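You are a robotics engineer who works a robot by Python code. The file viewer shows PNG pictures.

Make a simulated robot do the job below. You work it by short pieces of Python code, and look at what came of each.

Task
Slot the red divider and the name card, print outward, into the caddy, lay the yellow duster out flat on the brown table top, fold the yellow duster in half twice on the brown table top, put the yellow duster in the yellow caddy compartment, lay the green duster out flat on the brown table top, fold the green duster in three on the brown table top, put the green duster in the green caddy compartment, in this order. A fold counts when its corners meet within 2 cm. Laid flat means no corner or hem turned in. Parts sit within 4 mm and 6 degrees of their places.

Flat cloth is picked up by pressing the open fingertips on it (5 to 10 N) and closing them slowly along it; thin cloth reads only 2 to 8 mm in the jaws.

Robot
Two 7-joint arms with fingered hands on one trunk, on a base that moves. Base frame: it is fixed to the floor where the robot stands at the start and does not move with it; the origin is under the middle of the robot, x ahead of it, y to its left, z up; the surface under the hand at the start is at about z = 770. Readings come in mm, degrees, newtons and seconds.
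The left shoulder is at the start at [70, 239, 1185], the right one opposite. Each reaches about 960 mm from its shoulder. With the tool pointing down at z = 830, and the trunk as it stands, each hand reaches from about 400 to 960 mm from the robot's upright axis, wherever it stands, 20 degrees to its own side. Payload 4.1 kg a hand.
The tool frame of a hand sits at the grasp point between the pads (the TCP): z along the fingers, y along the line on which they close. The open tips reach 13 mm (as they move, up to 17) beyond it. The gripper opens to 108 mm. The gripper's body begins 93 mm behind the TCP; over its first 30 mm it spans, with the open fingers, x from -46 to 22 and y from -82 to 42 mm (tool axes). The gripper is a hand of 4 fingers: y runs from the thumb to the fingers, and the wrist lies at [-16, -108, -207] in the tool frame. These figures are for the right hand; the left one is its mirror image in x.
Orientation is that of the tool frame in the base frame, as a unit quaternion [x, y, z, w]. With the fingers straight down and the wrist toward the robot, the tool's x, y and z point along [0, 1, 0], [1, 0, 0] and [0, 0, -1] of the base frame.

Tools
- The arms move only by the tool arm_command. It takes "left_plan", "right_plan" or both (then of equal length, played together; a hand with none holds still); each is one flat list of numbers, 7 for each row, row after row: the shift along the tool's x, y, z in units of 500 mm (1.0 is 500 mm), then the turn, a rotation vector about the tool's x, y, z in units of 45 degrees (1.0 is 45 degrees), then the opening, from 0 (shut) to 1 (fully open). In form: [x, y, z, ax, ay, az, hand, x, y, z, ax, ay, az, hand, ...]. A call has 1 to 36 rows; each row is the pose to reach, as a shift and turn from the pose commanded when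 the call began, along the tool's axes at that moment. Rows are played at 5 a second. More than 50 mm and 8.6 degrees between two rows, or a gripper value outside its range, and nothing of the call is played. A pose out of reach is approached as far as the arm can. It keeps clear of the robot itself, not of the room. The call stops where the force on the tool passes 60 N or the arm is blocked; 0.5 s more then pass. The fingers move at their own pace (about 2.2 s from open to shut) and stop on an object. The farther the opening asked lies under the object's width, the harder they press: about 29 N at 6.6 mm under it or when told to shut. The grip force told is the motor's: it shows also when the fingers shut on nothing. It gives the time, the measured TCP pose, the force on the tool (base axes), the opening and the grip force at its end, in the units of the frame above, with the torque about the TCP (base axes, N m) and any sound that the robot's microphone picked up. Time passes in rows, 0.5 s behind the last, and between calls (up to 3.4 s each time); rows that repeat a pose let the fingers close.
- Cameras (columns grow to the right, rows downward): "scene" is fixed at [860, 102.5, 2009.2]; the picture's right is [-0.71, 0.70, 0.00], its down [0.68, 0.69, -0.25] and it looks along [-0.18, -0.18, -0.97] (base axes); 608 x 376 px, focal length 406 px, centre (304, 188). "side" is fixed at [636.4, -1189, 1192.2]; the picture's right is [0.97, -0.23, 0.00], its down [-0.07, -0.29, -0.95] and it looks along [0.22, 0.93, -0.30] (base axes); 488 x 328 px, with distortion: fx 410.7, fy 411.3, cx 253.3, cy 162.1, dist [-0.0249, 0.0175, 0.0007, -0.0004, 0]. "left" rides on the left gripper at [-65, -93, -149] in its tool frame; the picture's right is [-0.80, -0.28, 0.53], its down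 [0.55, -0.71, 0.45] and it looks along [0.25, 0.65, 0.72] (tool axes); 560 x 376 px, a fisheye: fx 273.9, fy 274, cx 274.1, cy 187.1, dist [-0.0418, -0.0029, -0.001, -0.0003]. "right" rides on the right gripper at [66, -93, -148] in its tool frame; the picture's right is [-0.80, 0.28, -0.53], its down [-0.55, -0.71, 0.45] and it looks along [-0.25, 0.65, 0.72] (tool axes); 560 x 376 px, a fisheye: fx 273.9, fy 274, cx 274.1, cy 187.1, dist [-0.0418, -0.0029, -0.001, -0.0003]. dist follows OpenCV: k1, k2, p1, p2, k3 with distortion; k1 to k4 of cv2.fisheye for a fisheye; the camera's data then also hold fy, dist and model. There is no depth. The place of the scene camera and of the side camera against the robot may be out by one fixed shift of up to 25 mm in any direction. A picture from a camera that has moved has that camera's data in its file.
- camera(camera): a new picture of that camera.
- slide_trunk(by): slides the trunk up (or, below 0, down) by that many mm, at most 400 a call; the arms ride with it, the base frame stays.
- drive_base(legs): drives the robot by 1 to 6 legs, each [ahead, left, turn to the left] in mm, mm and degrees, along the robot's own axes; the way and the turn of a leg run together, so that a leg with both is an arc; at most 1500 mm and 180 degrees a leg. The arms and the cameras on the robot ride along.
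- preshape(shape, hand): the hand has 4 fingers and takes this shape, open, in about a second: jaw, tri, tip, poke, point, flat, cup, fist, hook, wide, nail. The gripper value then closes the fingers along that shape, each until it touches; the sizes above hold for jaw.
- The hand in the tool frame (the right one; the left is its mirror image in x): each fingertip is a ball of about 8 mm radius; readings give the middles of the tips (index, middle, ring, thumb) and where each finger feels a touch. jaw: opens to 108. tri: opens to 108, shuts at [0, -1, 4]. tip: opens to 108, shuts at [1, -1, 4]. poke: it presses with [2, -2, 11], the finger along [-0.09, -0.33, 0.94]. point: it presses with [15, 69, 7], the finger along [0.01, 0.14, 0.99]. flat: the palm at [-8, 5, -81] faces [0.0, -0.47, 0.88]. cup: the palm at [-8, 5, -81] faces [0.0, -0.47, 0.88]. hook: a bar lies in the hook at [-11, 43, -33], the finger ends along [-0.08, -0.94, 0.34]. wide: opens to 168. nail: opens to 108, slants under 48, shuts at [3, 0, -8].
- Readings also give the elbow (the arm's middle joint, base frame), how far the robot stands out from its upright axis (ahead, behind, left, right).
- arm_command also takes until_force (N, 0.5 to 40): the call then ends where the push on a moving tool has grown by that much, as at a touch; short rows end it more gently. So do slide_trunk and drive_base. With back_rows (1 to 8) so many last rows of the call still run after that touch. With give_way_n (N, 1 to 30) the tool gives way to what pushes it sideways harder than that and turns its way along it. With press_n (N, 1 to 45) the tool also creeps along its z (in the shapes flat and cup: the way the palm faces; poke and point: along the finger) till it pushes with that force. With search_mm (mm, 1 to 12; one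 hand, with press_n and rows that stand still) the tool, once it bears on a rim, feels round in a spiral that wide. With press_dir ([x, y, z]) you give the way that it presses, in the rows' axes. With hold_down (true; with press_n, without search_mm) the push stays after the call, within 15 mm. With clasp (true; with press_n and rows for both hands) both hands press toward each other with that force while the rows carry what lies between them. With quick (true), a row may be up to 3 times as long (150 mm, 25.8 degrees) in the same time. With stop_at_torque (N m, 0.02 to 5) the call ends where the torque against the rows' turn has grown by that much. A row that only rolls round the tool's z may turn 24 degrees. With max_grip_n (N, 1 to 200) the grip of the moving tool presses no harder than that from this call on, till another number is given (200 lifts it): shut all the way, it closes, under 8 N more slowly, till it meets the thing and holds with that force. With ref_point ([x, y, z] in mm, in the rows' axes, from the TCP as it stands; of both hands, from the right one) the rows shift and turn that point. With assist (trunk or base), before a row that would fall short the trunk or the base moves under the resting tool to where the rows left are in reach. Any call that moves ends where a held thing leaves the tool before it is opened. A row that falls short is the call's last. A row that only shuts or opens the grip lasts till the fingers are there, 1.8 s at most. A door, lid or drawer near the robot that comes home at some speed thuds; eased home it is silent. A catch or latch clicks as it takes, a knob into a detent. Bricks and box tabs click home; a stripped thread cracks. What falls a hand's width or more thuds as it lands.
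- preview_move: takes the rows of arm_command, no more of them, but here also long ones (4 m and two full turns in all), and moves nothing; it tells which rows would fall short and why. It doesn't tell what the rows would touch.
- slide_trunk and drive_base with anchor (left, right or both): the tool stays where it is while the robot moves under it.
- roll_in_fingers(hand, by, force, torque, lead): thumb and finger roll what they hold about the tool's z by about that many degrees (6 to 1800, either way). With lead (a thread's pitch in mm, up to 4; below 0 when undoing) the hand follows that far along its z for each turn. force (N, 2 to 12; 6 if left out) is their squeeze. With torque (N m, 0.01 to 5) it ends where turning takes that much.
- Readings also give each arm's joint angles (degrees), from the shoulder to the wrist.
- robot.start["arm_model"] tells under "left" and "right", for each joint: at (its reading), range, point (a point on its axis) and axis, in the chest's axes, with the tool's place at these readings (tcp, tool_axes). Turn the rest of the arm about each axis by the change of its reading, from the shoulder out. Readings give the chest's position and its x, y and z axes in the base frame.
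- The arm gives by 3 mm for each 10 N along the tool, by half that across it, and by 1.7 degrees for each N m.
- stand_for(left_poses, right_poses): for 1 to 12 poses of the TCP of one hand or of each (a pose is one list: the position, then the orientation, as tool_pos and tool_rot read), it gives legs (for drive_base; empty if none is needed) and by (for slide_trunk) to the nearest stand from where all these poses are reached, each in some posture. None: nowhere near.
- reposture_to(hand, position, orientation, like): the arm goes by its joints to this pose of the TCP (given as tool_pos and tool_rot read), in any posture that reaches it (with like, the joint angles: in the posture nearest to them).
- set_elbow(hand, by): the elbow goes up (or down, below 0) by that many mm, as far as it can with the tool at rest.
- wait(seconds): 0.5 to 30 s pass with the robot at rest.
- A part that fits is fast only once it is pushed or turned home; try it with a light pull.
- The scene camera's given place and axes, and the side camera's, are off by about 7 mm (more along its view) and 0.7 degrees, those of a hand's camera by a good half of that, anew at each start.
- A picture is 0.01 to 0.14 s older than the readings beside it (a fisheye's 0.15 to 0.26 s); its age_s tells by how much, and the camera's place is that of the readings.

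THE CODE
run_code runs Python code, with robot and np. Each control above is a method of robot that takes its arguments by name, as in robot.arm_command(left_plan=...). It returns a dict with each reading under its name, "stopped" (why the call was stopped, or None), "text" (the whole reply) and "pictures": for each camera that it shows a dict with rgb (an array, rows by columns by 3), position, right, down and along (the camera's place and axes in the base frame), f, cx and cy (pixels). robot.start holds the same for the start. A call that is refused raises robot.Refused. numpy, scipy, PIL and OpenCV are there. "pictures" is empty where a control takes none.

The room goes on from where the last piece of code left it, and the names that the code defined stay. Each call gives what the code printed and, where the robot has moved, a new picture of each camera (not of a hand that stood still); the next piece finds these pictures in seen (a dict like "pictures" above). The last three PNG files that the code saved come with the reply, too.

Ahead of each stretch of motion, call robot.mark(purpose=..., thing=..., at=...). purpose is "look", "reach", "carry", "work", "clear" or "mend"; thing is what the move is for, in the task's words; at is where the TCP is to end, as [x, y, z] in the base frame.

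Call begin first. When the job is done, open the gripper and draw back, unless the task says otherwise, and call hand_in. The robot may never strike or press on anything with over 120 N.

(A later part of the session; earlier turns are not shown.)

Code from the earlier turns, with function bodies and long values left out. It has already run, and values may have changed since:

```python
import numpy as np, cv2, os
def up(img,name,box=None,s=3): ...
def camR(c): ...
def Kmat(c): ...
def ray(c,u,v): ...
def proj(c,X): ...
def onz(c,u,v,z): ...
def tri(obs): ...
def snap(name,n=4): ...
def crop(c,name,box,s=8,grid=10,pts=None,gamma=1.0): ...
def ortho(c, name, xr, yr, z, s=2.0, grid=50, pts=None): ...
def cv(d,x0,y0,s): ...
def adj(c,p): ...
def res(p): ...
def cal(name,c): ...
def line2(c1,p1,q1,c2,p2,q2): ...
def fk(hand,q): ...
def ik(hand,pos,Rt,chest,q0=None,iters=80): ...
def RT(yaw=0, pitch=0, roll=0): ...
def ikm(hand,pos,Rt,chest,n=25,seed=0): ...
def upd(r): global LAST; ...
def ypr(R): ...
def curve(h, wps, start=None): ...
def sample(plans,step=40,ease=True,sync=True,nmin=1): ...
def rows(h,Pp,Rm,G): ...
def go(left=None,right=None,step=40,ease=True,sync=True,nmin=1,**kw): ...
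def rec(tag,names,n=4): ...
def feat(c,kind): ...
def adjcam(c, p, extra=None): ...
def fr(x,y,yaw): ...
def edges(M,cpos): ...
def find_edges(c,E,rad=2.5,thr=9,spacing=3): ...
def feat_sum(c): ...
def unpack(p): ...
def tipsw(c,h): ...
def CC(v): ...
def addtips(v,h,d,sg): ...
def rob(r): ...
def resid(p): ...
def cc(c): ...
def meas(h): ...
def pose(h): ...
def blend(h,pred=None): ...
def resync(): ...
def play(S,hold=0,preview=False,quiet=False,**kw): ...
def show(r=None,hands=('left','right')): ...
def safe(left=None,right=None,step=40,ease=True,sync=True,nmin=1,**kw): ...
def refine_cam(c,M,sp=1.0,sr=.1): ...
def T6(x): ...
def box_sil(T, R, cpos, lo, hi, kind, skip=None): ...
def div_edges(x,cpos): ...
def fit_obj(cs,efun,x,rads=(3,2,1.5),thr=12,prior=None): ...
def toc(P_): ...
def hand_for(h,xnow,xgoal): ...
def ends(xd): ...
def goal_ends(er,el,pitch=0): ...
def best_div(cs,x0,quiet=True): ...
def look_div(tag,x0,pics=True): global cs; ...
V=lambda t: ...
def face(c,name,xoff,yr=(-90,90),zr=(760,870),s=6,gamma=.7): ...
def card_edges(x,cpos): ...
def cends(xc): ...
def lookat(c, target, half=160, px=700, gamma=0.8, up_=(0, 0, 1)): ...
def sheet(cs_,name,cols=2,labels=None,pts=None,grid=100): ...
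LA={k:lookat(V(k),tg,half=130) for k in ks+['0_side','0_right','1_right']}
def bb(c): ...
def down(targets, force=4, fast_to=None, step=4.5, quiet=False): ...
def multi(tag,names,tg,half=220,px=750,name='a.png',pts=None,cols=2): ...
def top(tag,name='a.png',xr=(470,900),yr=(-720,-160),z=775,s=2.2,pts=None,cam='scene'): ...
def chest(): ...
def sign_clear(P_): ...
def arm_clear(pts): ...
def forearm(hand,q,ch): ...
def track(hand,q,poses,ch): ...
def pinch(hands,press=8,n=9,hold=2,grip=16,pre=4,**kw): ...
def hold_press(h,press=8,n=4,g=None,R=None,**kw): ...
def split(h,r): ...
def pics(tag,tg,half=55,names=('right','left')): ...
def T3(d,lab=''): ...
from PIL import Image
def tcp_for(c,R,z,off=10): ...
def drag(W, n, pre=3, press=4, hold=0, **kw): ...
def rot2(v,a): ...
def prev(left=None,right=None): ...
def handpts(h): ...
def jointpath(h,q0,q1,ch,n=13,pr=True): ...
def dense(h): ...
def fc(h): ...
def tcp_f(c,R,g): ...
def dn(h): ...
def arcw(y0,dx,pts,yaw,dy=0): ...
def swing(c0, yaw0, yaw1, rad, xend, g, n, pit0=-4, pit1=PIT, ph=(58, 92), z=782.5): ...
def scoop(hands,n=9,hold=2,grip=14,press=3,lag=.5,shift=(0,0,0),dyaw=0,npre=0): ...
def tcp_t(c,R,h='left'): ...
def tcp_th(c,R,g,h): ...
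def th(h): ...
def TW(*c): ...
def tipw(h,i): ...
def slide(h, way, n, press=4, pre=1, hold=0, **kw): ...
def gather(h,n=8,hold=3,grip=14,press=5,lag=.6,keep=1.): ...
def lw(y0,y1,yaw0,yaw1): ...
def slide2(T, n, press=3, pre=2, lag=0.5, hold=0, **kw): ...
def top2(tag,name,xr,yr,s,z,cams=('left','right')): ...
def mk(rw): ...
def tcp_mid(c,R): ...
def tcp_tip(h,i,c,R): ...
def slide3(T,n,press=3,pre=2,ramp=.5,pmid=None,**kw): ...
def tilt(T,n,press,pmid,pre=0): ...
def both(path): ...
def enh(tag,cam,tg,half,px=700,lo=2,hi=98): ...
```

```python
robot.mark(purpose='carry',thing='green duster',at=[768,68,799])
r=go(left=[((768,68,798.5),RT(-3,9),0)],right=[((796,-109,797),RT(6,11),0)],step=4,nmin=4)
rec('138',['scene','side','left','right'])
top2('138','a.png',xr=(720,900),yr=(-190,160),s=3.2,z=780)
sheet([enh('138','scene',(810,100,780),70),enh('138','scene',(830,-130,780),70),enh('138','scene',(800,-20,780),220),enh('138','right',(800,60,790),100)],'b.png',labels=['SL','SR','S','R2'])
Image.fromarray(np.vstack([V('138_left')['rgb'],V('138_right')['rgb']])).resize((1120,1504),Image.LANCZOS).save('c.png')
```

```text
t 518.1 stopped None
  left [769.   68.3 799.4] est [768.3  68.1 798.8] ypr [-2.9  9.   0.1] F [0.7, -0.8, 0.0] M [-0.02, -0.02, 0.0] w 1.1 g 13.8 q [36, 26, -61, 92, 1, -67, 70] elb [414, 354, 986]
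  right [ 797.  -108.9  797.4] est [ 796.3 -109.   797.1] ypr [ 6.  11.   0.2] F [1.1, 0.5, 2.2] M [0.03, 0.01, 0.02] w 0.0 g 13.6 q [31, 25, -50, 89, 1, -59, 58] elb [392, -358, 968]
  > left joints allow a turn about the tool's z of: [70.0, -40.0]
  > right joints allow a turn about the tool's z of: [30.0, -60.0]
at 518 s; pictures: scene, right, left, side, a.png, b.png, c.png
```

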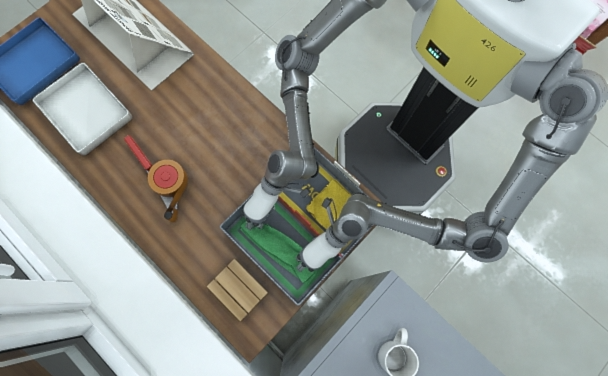

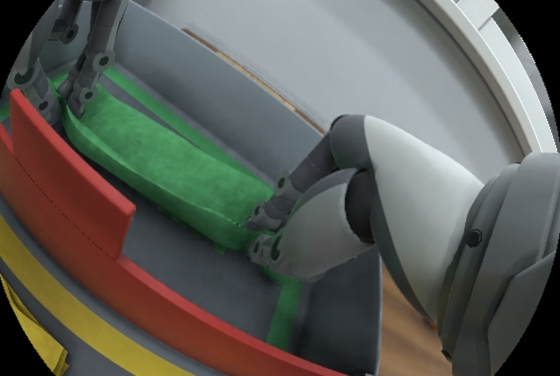

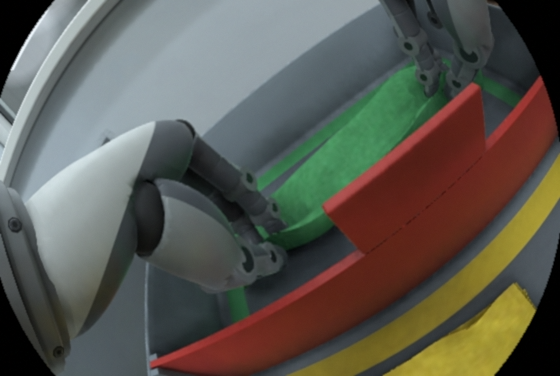

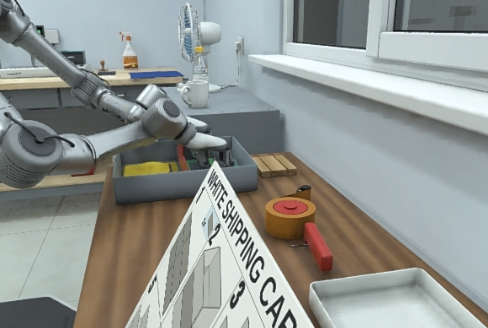

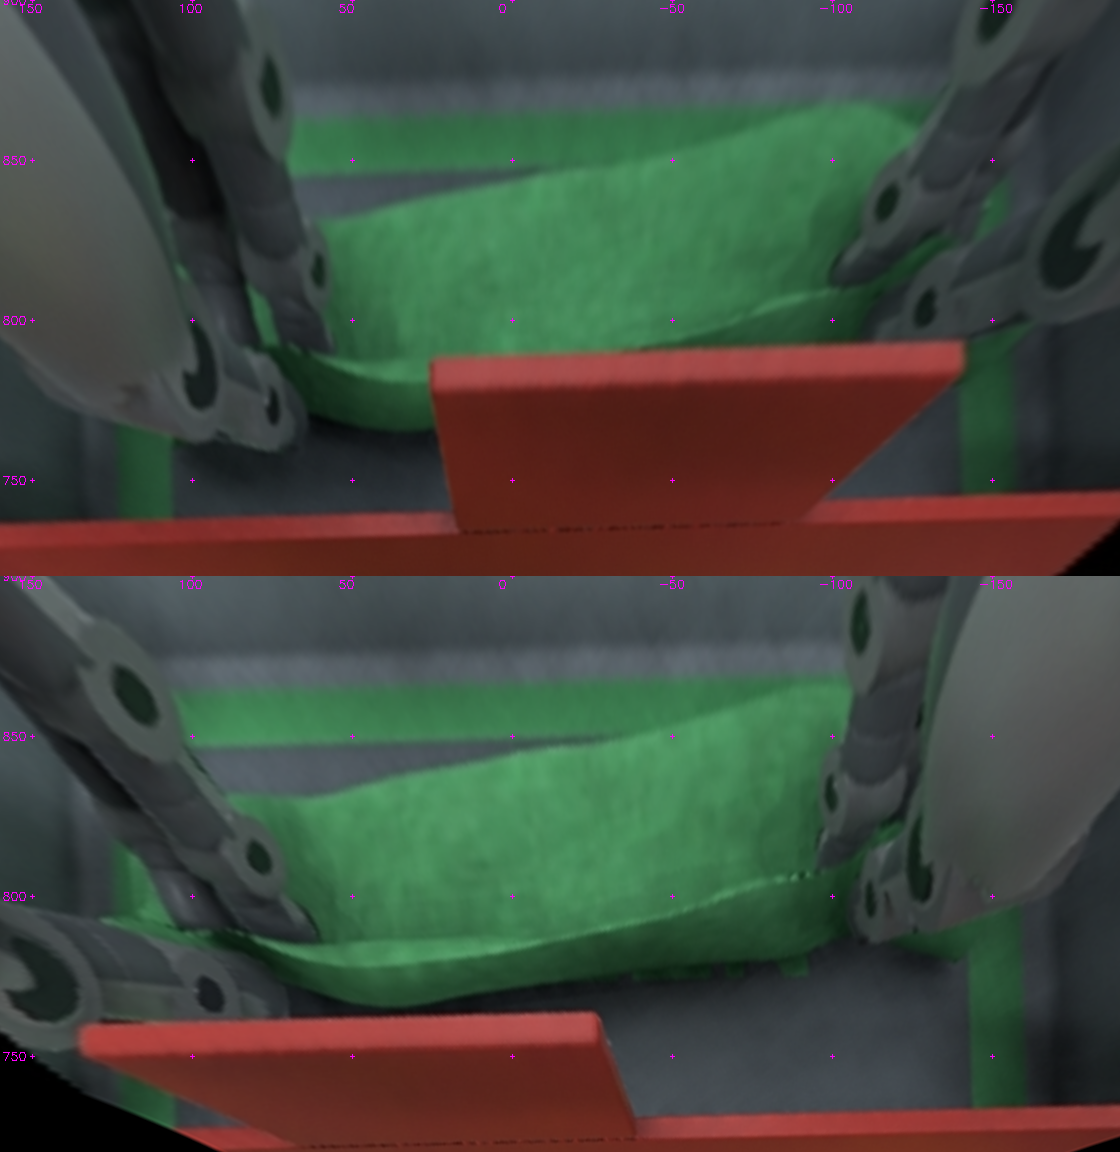

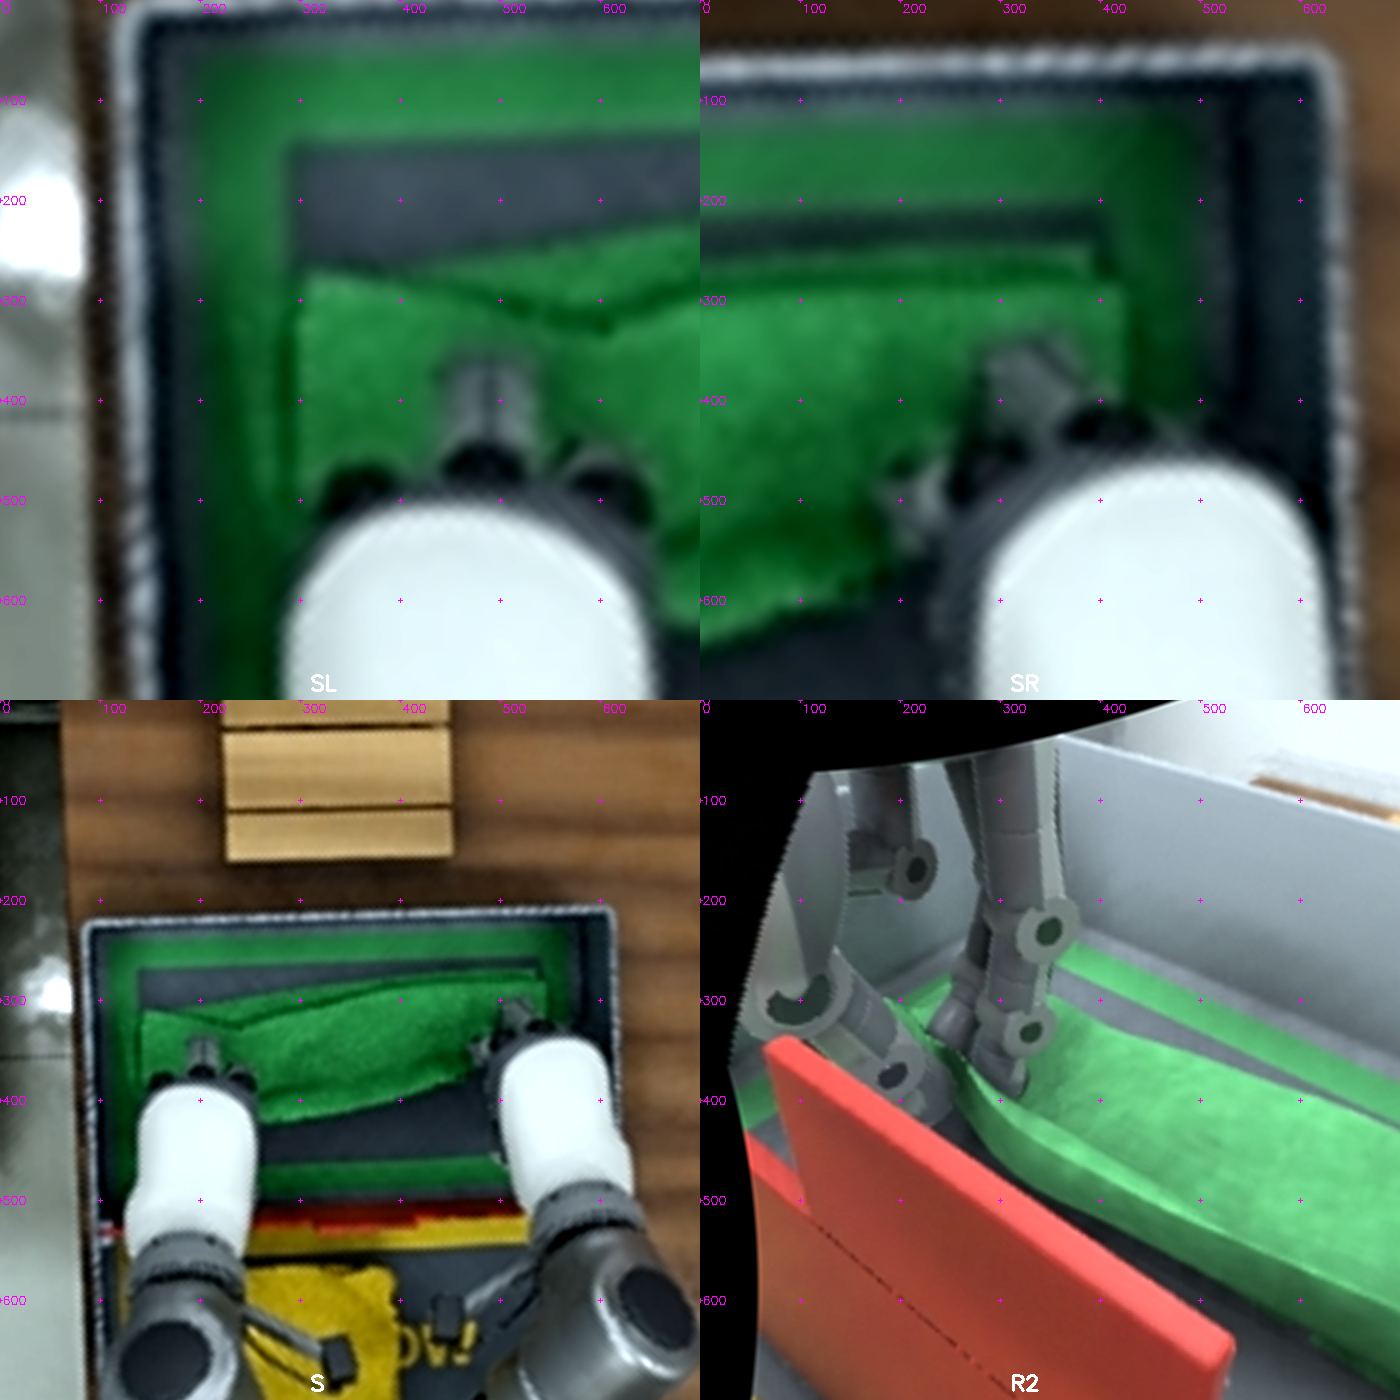

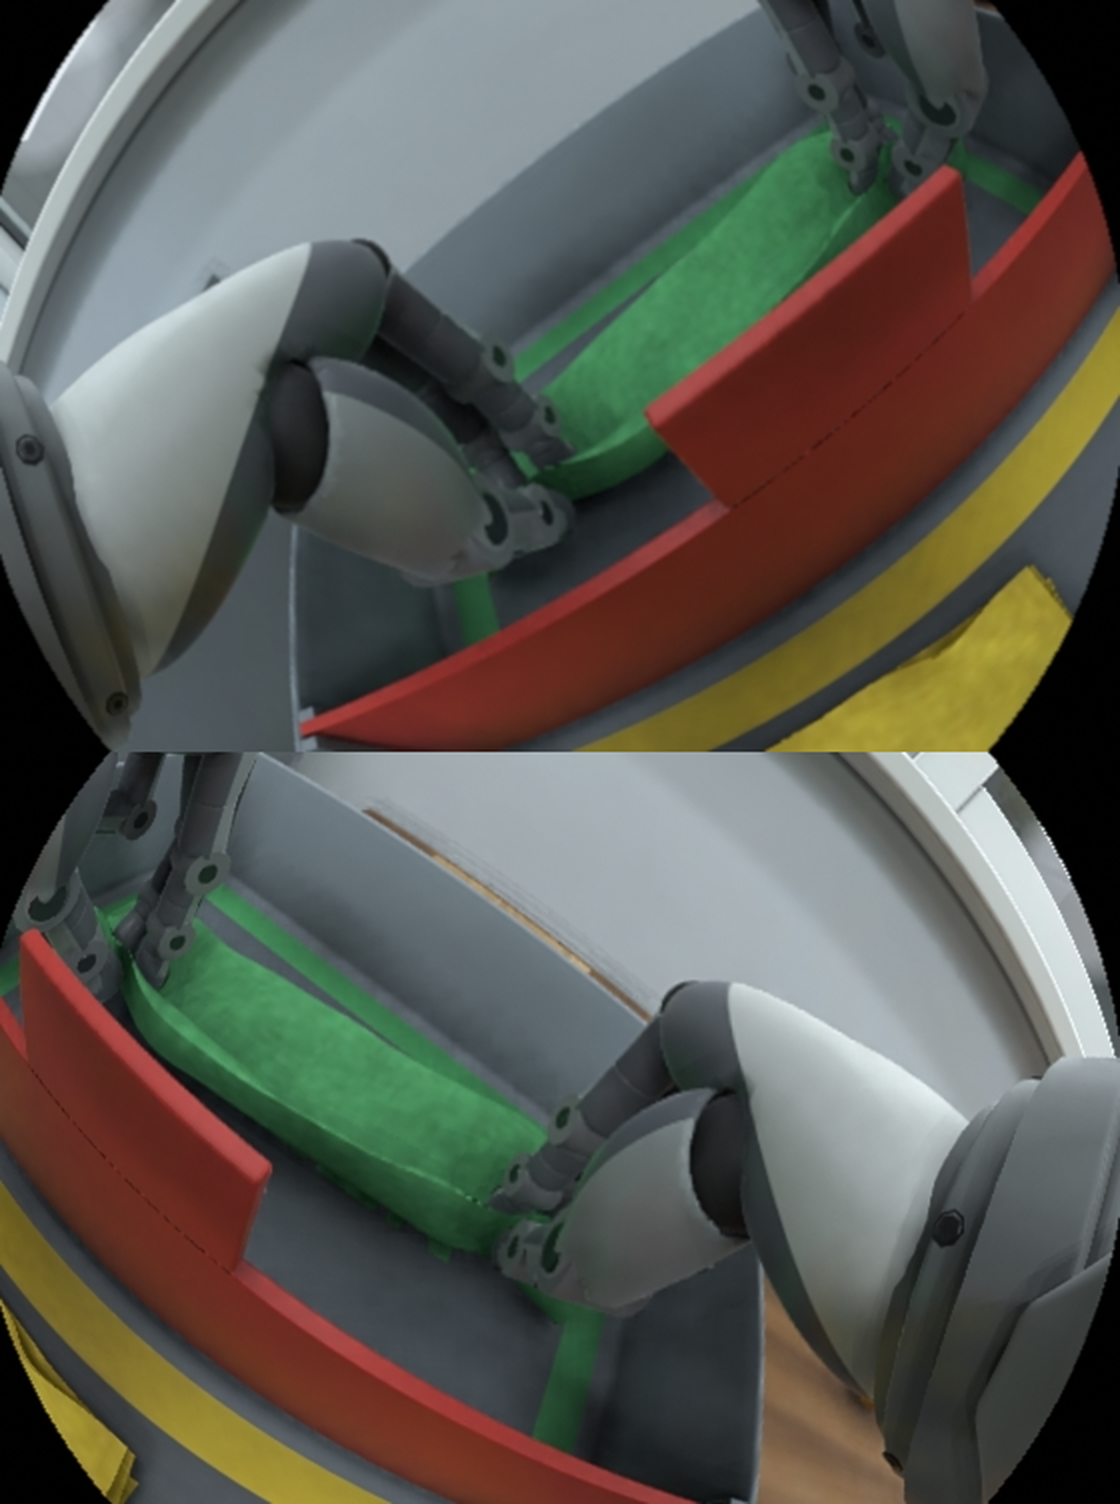

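```python
robot.mark(purpose='clear',thing='green duster',at=[755,68,802])
r=go(left=[((755,68.5,802),RT(-3,3),.25)],right=[((779,-110.5,801),RT(6,9),.3)],step=4,nmin=5)
rec('139',['scene','side','left','right'])
top2('139','a.png',xr=(720,900),yr=(-190,160),s=3.2,z=780)
sheet([enh('139','scene',(810,100,780),70),enh('139','scene',(830,-130,780),70),enh('139','scene',(800,-20,780),220),enh('139','right',(800,60,790),100)],'b.png',labels=['SL','SR','S','R2'])
Image.fromarray(np.vstack([V('139_left')['rgb'],V('139_right')['rgb']])).resize((1120,1504),Image.LANCZOS).save('c.png')
```

```text
t 520.6 stopped None
  left [754.8  69.  802. ] est [754.9  68.6 802. ] ypr [-3.3  3.   0.2] F [0.5, 0.2, 0.9] M [-0.01, -0.02, 0.03] w 26.7 g 0.0 q [37, 26, -60, 94, 8, -72, 67] elb [420, 358, 992]
  right [ 778.3 -110.7  800.5] est [ 778.8 -110.6  800.8] ypr [6.  8.9 0. ] F [0.5, 0.0, -0.9] M [0.0, 0.0, 0.02] w 30.5 g 0.1 q [30, 26, -50, 93, 2, -62, 57] elb [385, -364, 968]
  > left joints allow a turn about the tool's z of: [150.0, -40.0]
  > right joints allow a turn about the tool's z of: [30.0, -60.0]
at 521 s; pictures: scene, right, left, side, a.png, b.png, c.png
```

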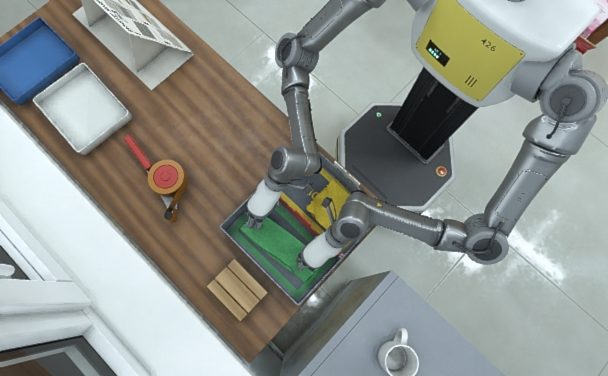

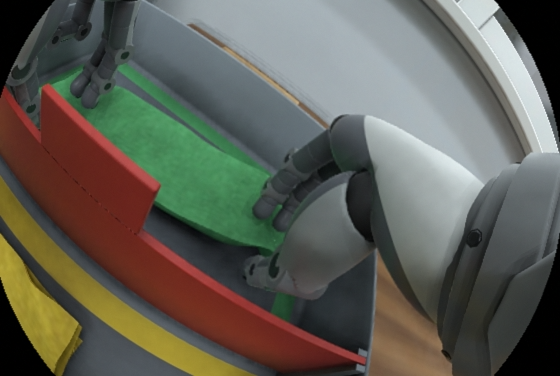

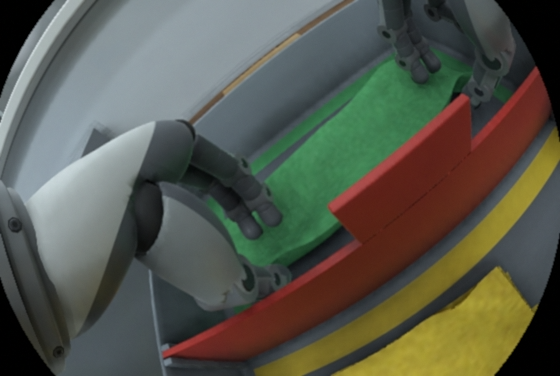

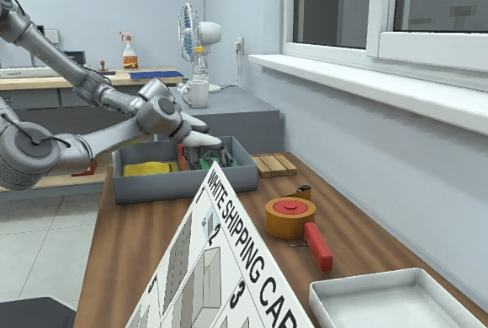

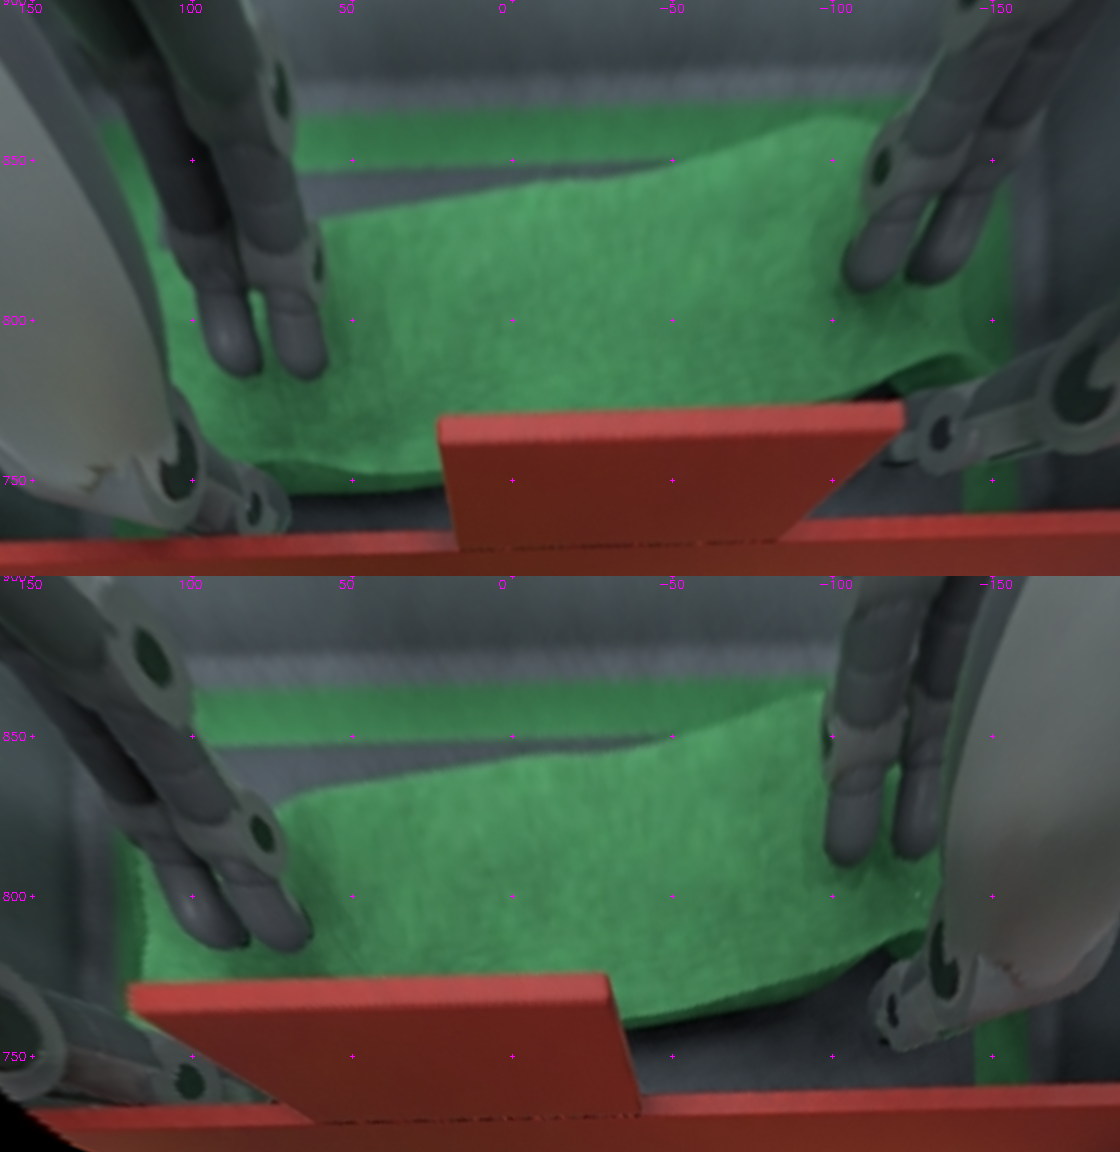

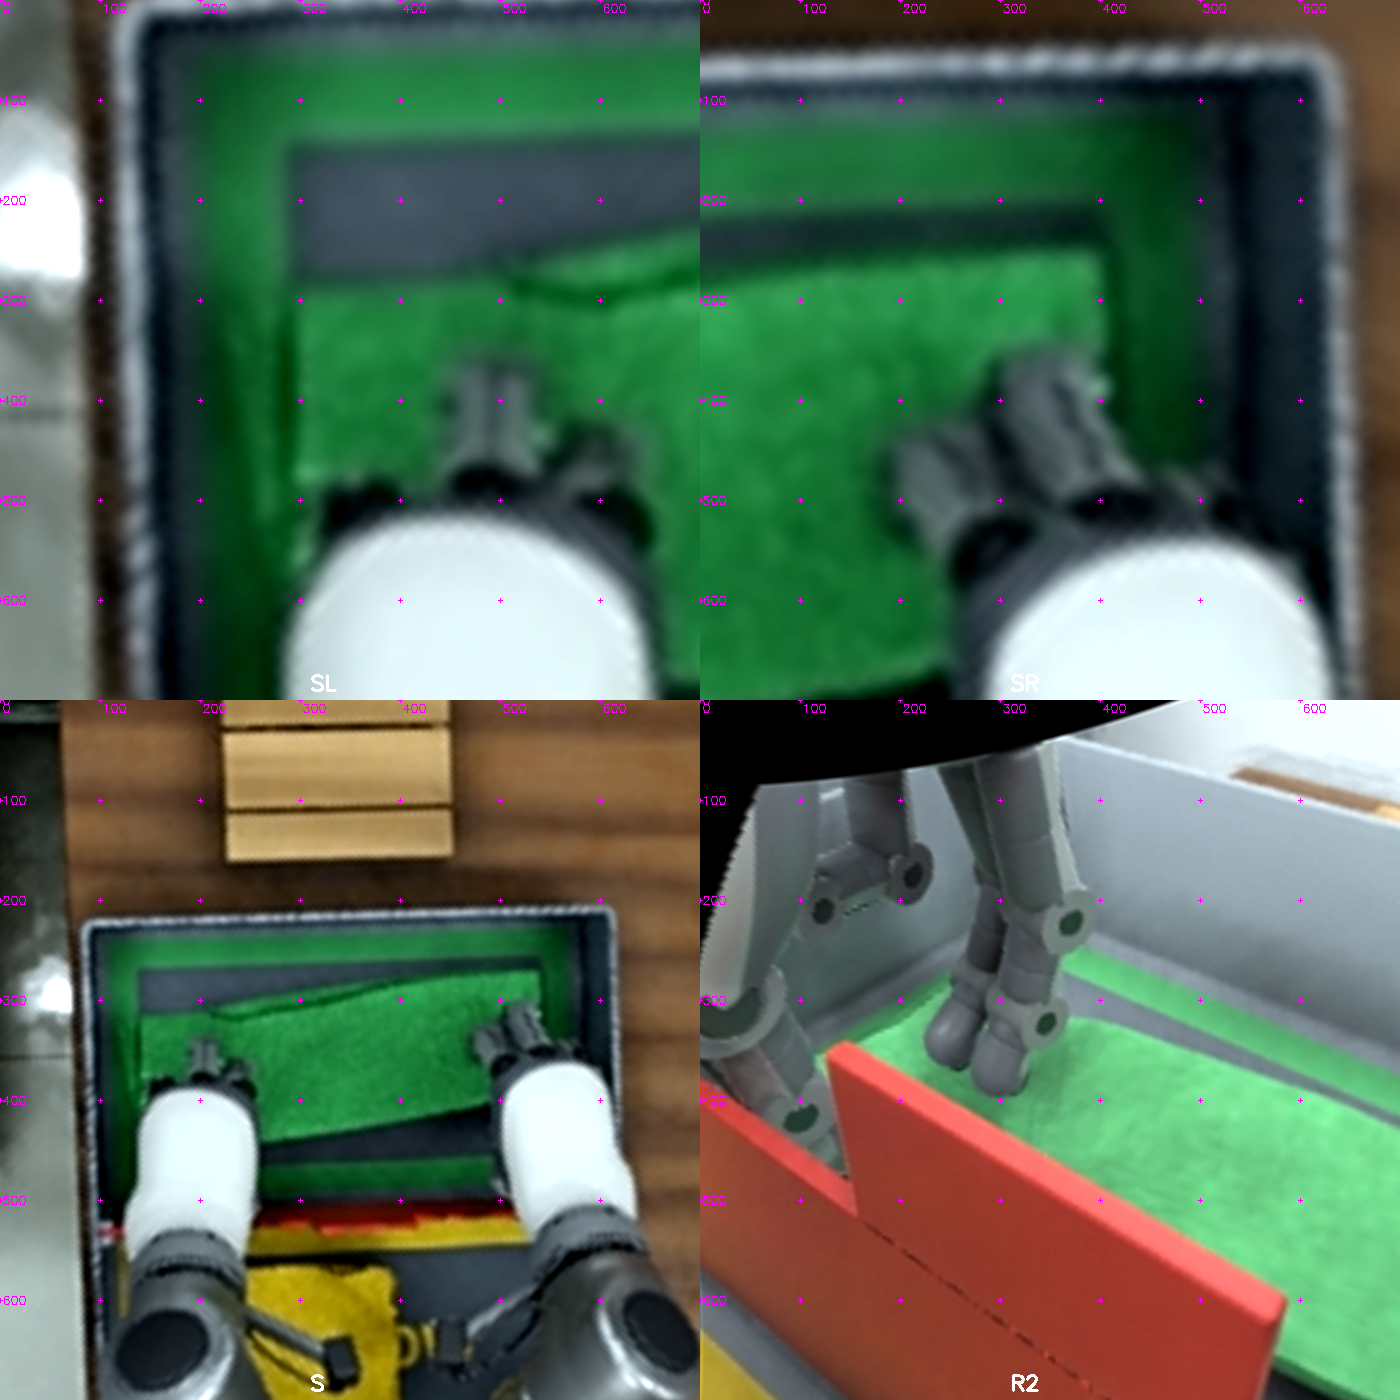

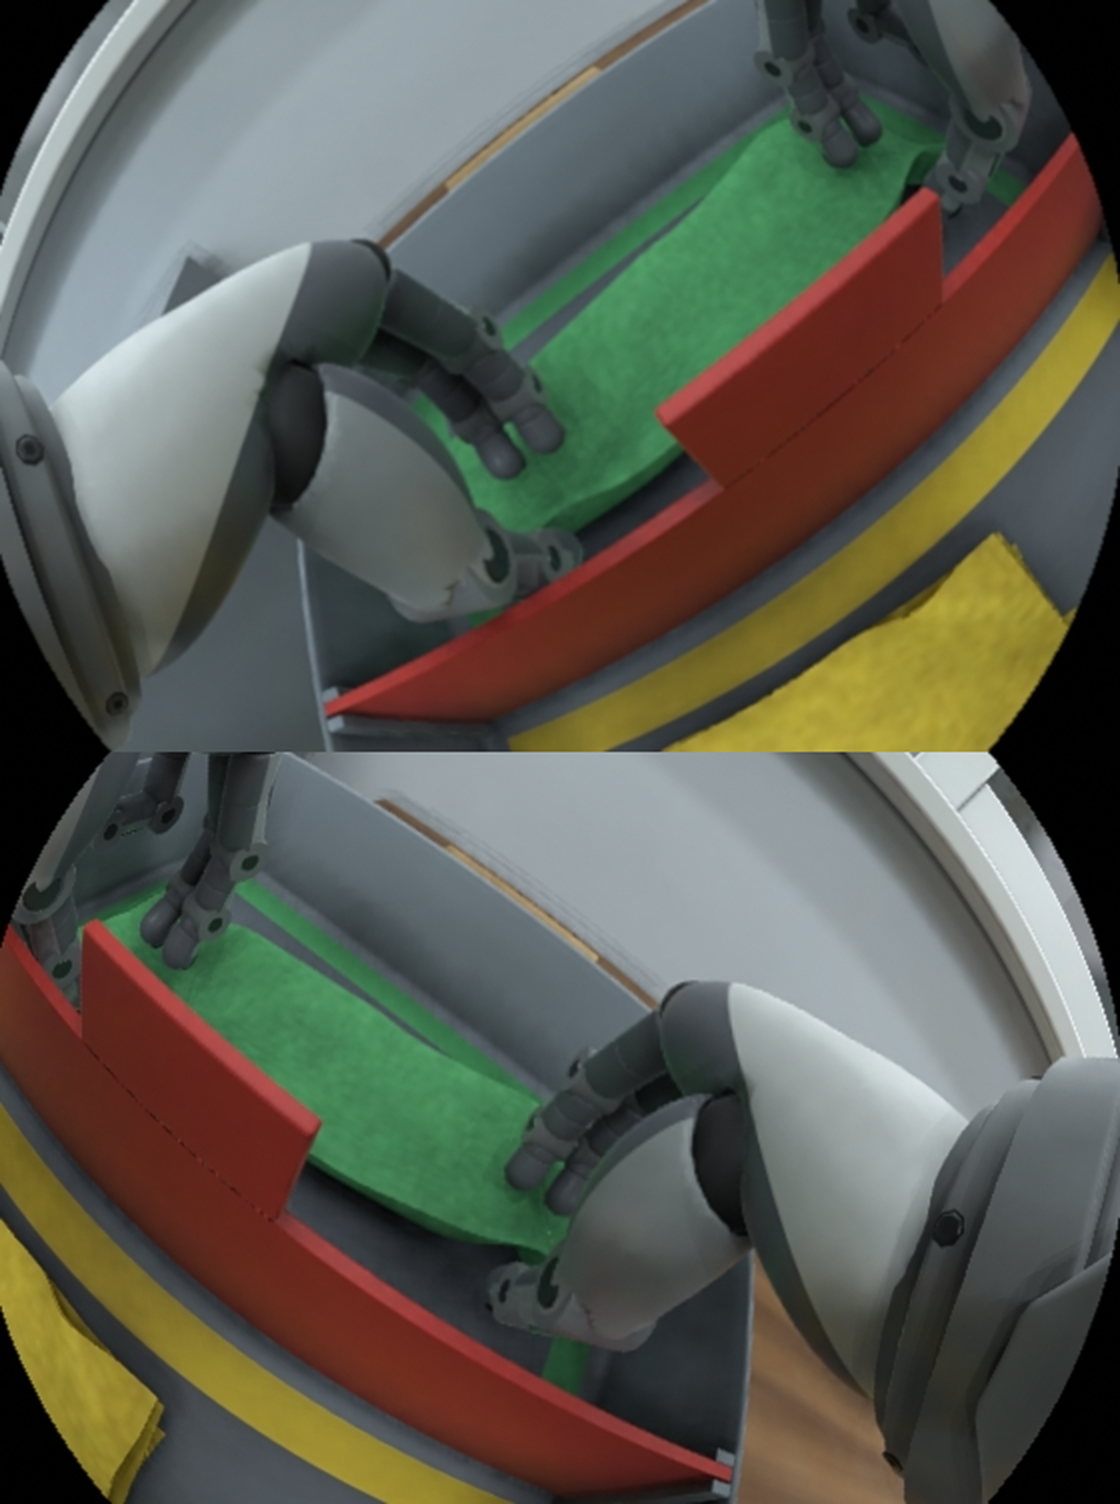

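```python
robot.mark(purpose='clear',thing='green duster',at=[775,95,905])
r=go(left=[((755,68.5,830),RT(-3,3),.3),((765,75,872),RT(-3,6),.35),((775,92,905),RT(-3,10),.4)],right=[((779,-110.5,830),RT(6,9),.33),((785,-112,872),RT(6,9),.37),((790,-124,905),RT(6,10),.4)],step=20,nmin=5)
rec('140',['scene','side','left','right'])
top2('140','a.png',xr=(720,900),yr=(-190,160),s=3.2,z=780)
sheet([enh('140','left',(790,-130,780),70),enh('140','right',(790,110,780),70),enh('140','scene',(800,-20,780),220),enh('140','right',(800,-130,780),70)],'b.png',labels=['L','R','S','R2'])
Image.fromarray(np.vstack([V('140_left')['rgb'],V('140_right')['rgb']])).resize((1120,1504),Image.LANCZOS).save('c.png')
```

```text
t 522.5 stopped None
  left [773.9  93.1 906. ] est [774.7  92.3 905.3] ypr [-3.2  9.8  0.2] F [0.6, 0.1, 0.6] M [0.02, -0.01, 0.03] w 42.3 g 0.0 q [41, 32, -55, 105, 9, -77, 66] elb [435, 388, 1025]
  right [ 790.2 -124.7  903.3] est [ 790.1 -124.2  904.5] ypr [ 6.1  9.8 -0.1] F [0.1, 0.7, 0.2] M [0.01, 0.01, -0.01] w 42.8 g 0.0 q [36, 30, -46, 104, 10, -74, 54] elb [417, -386, 1000]
  > left joints allow a turn about the tool's z of: [240.0, -60.0]
  > right joints allow a turn about the tool's z of: [50.0, -230.0]
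at 522 s; pictures: scene, right, left, side, a.png, b.png, c.png
```

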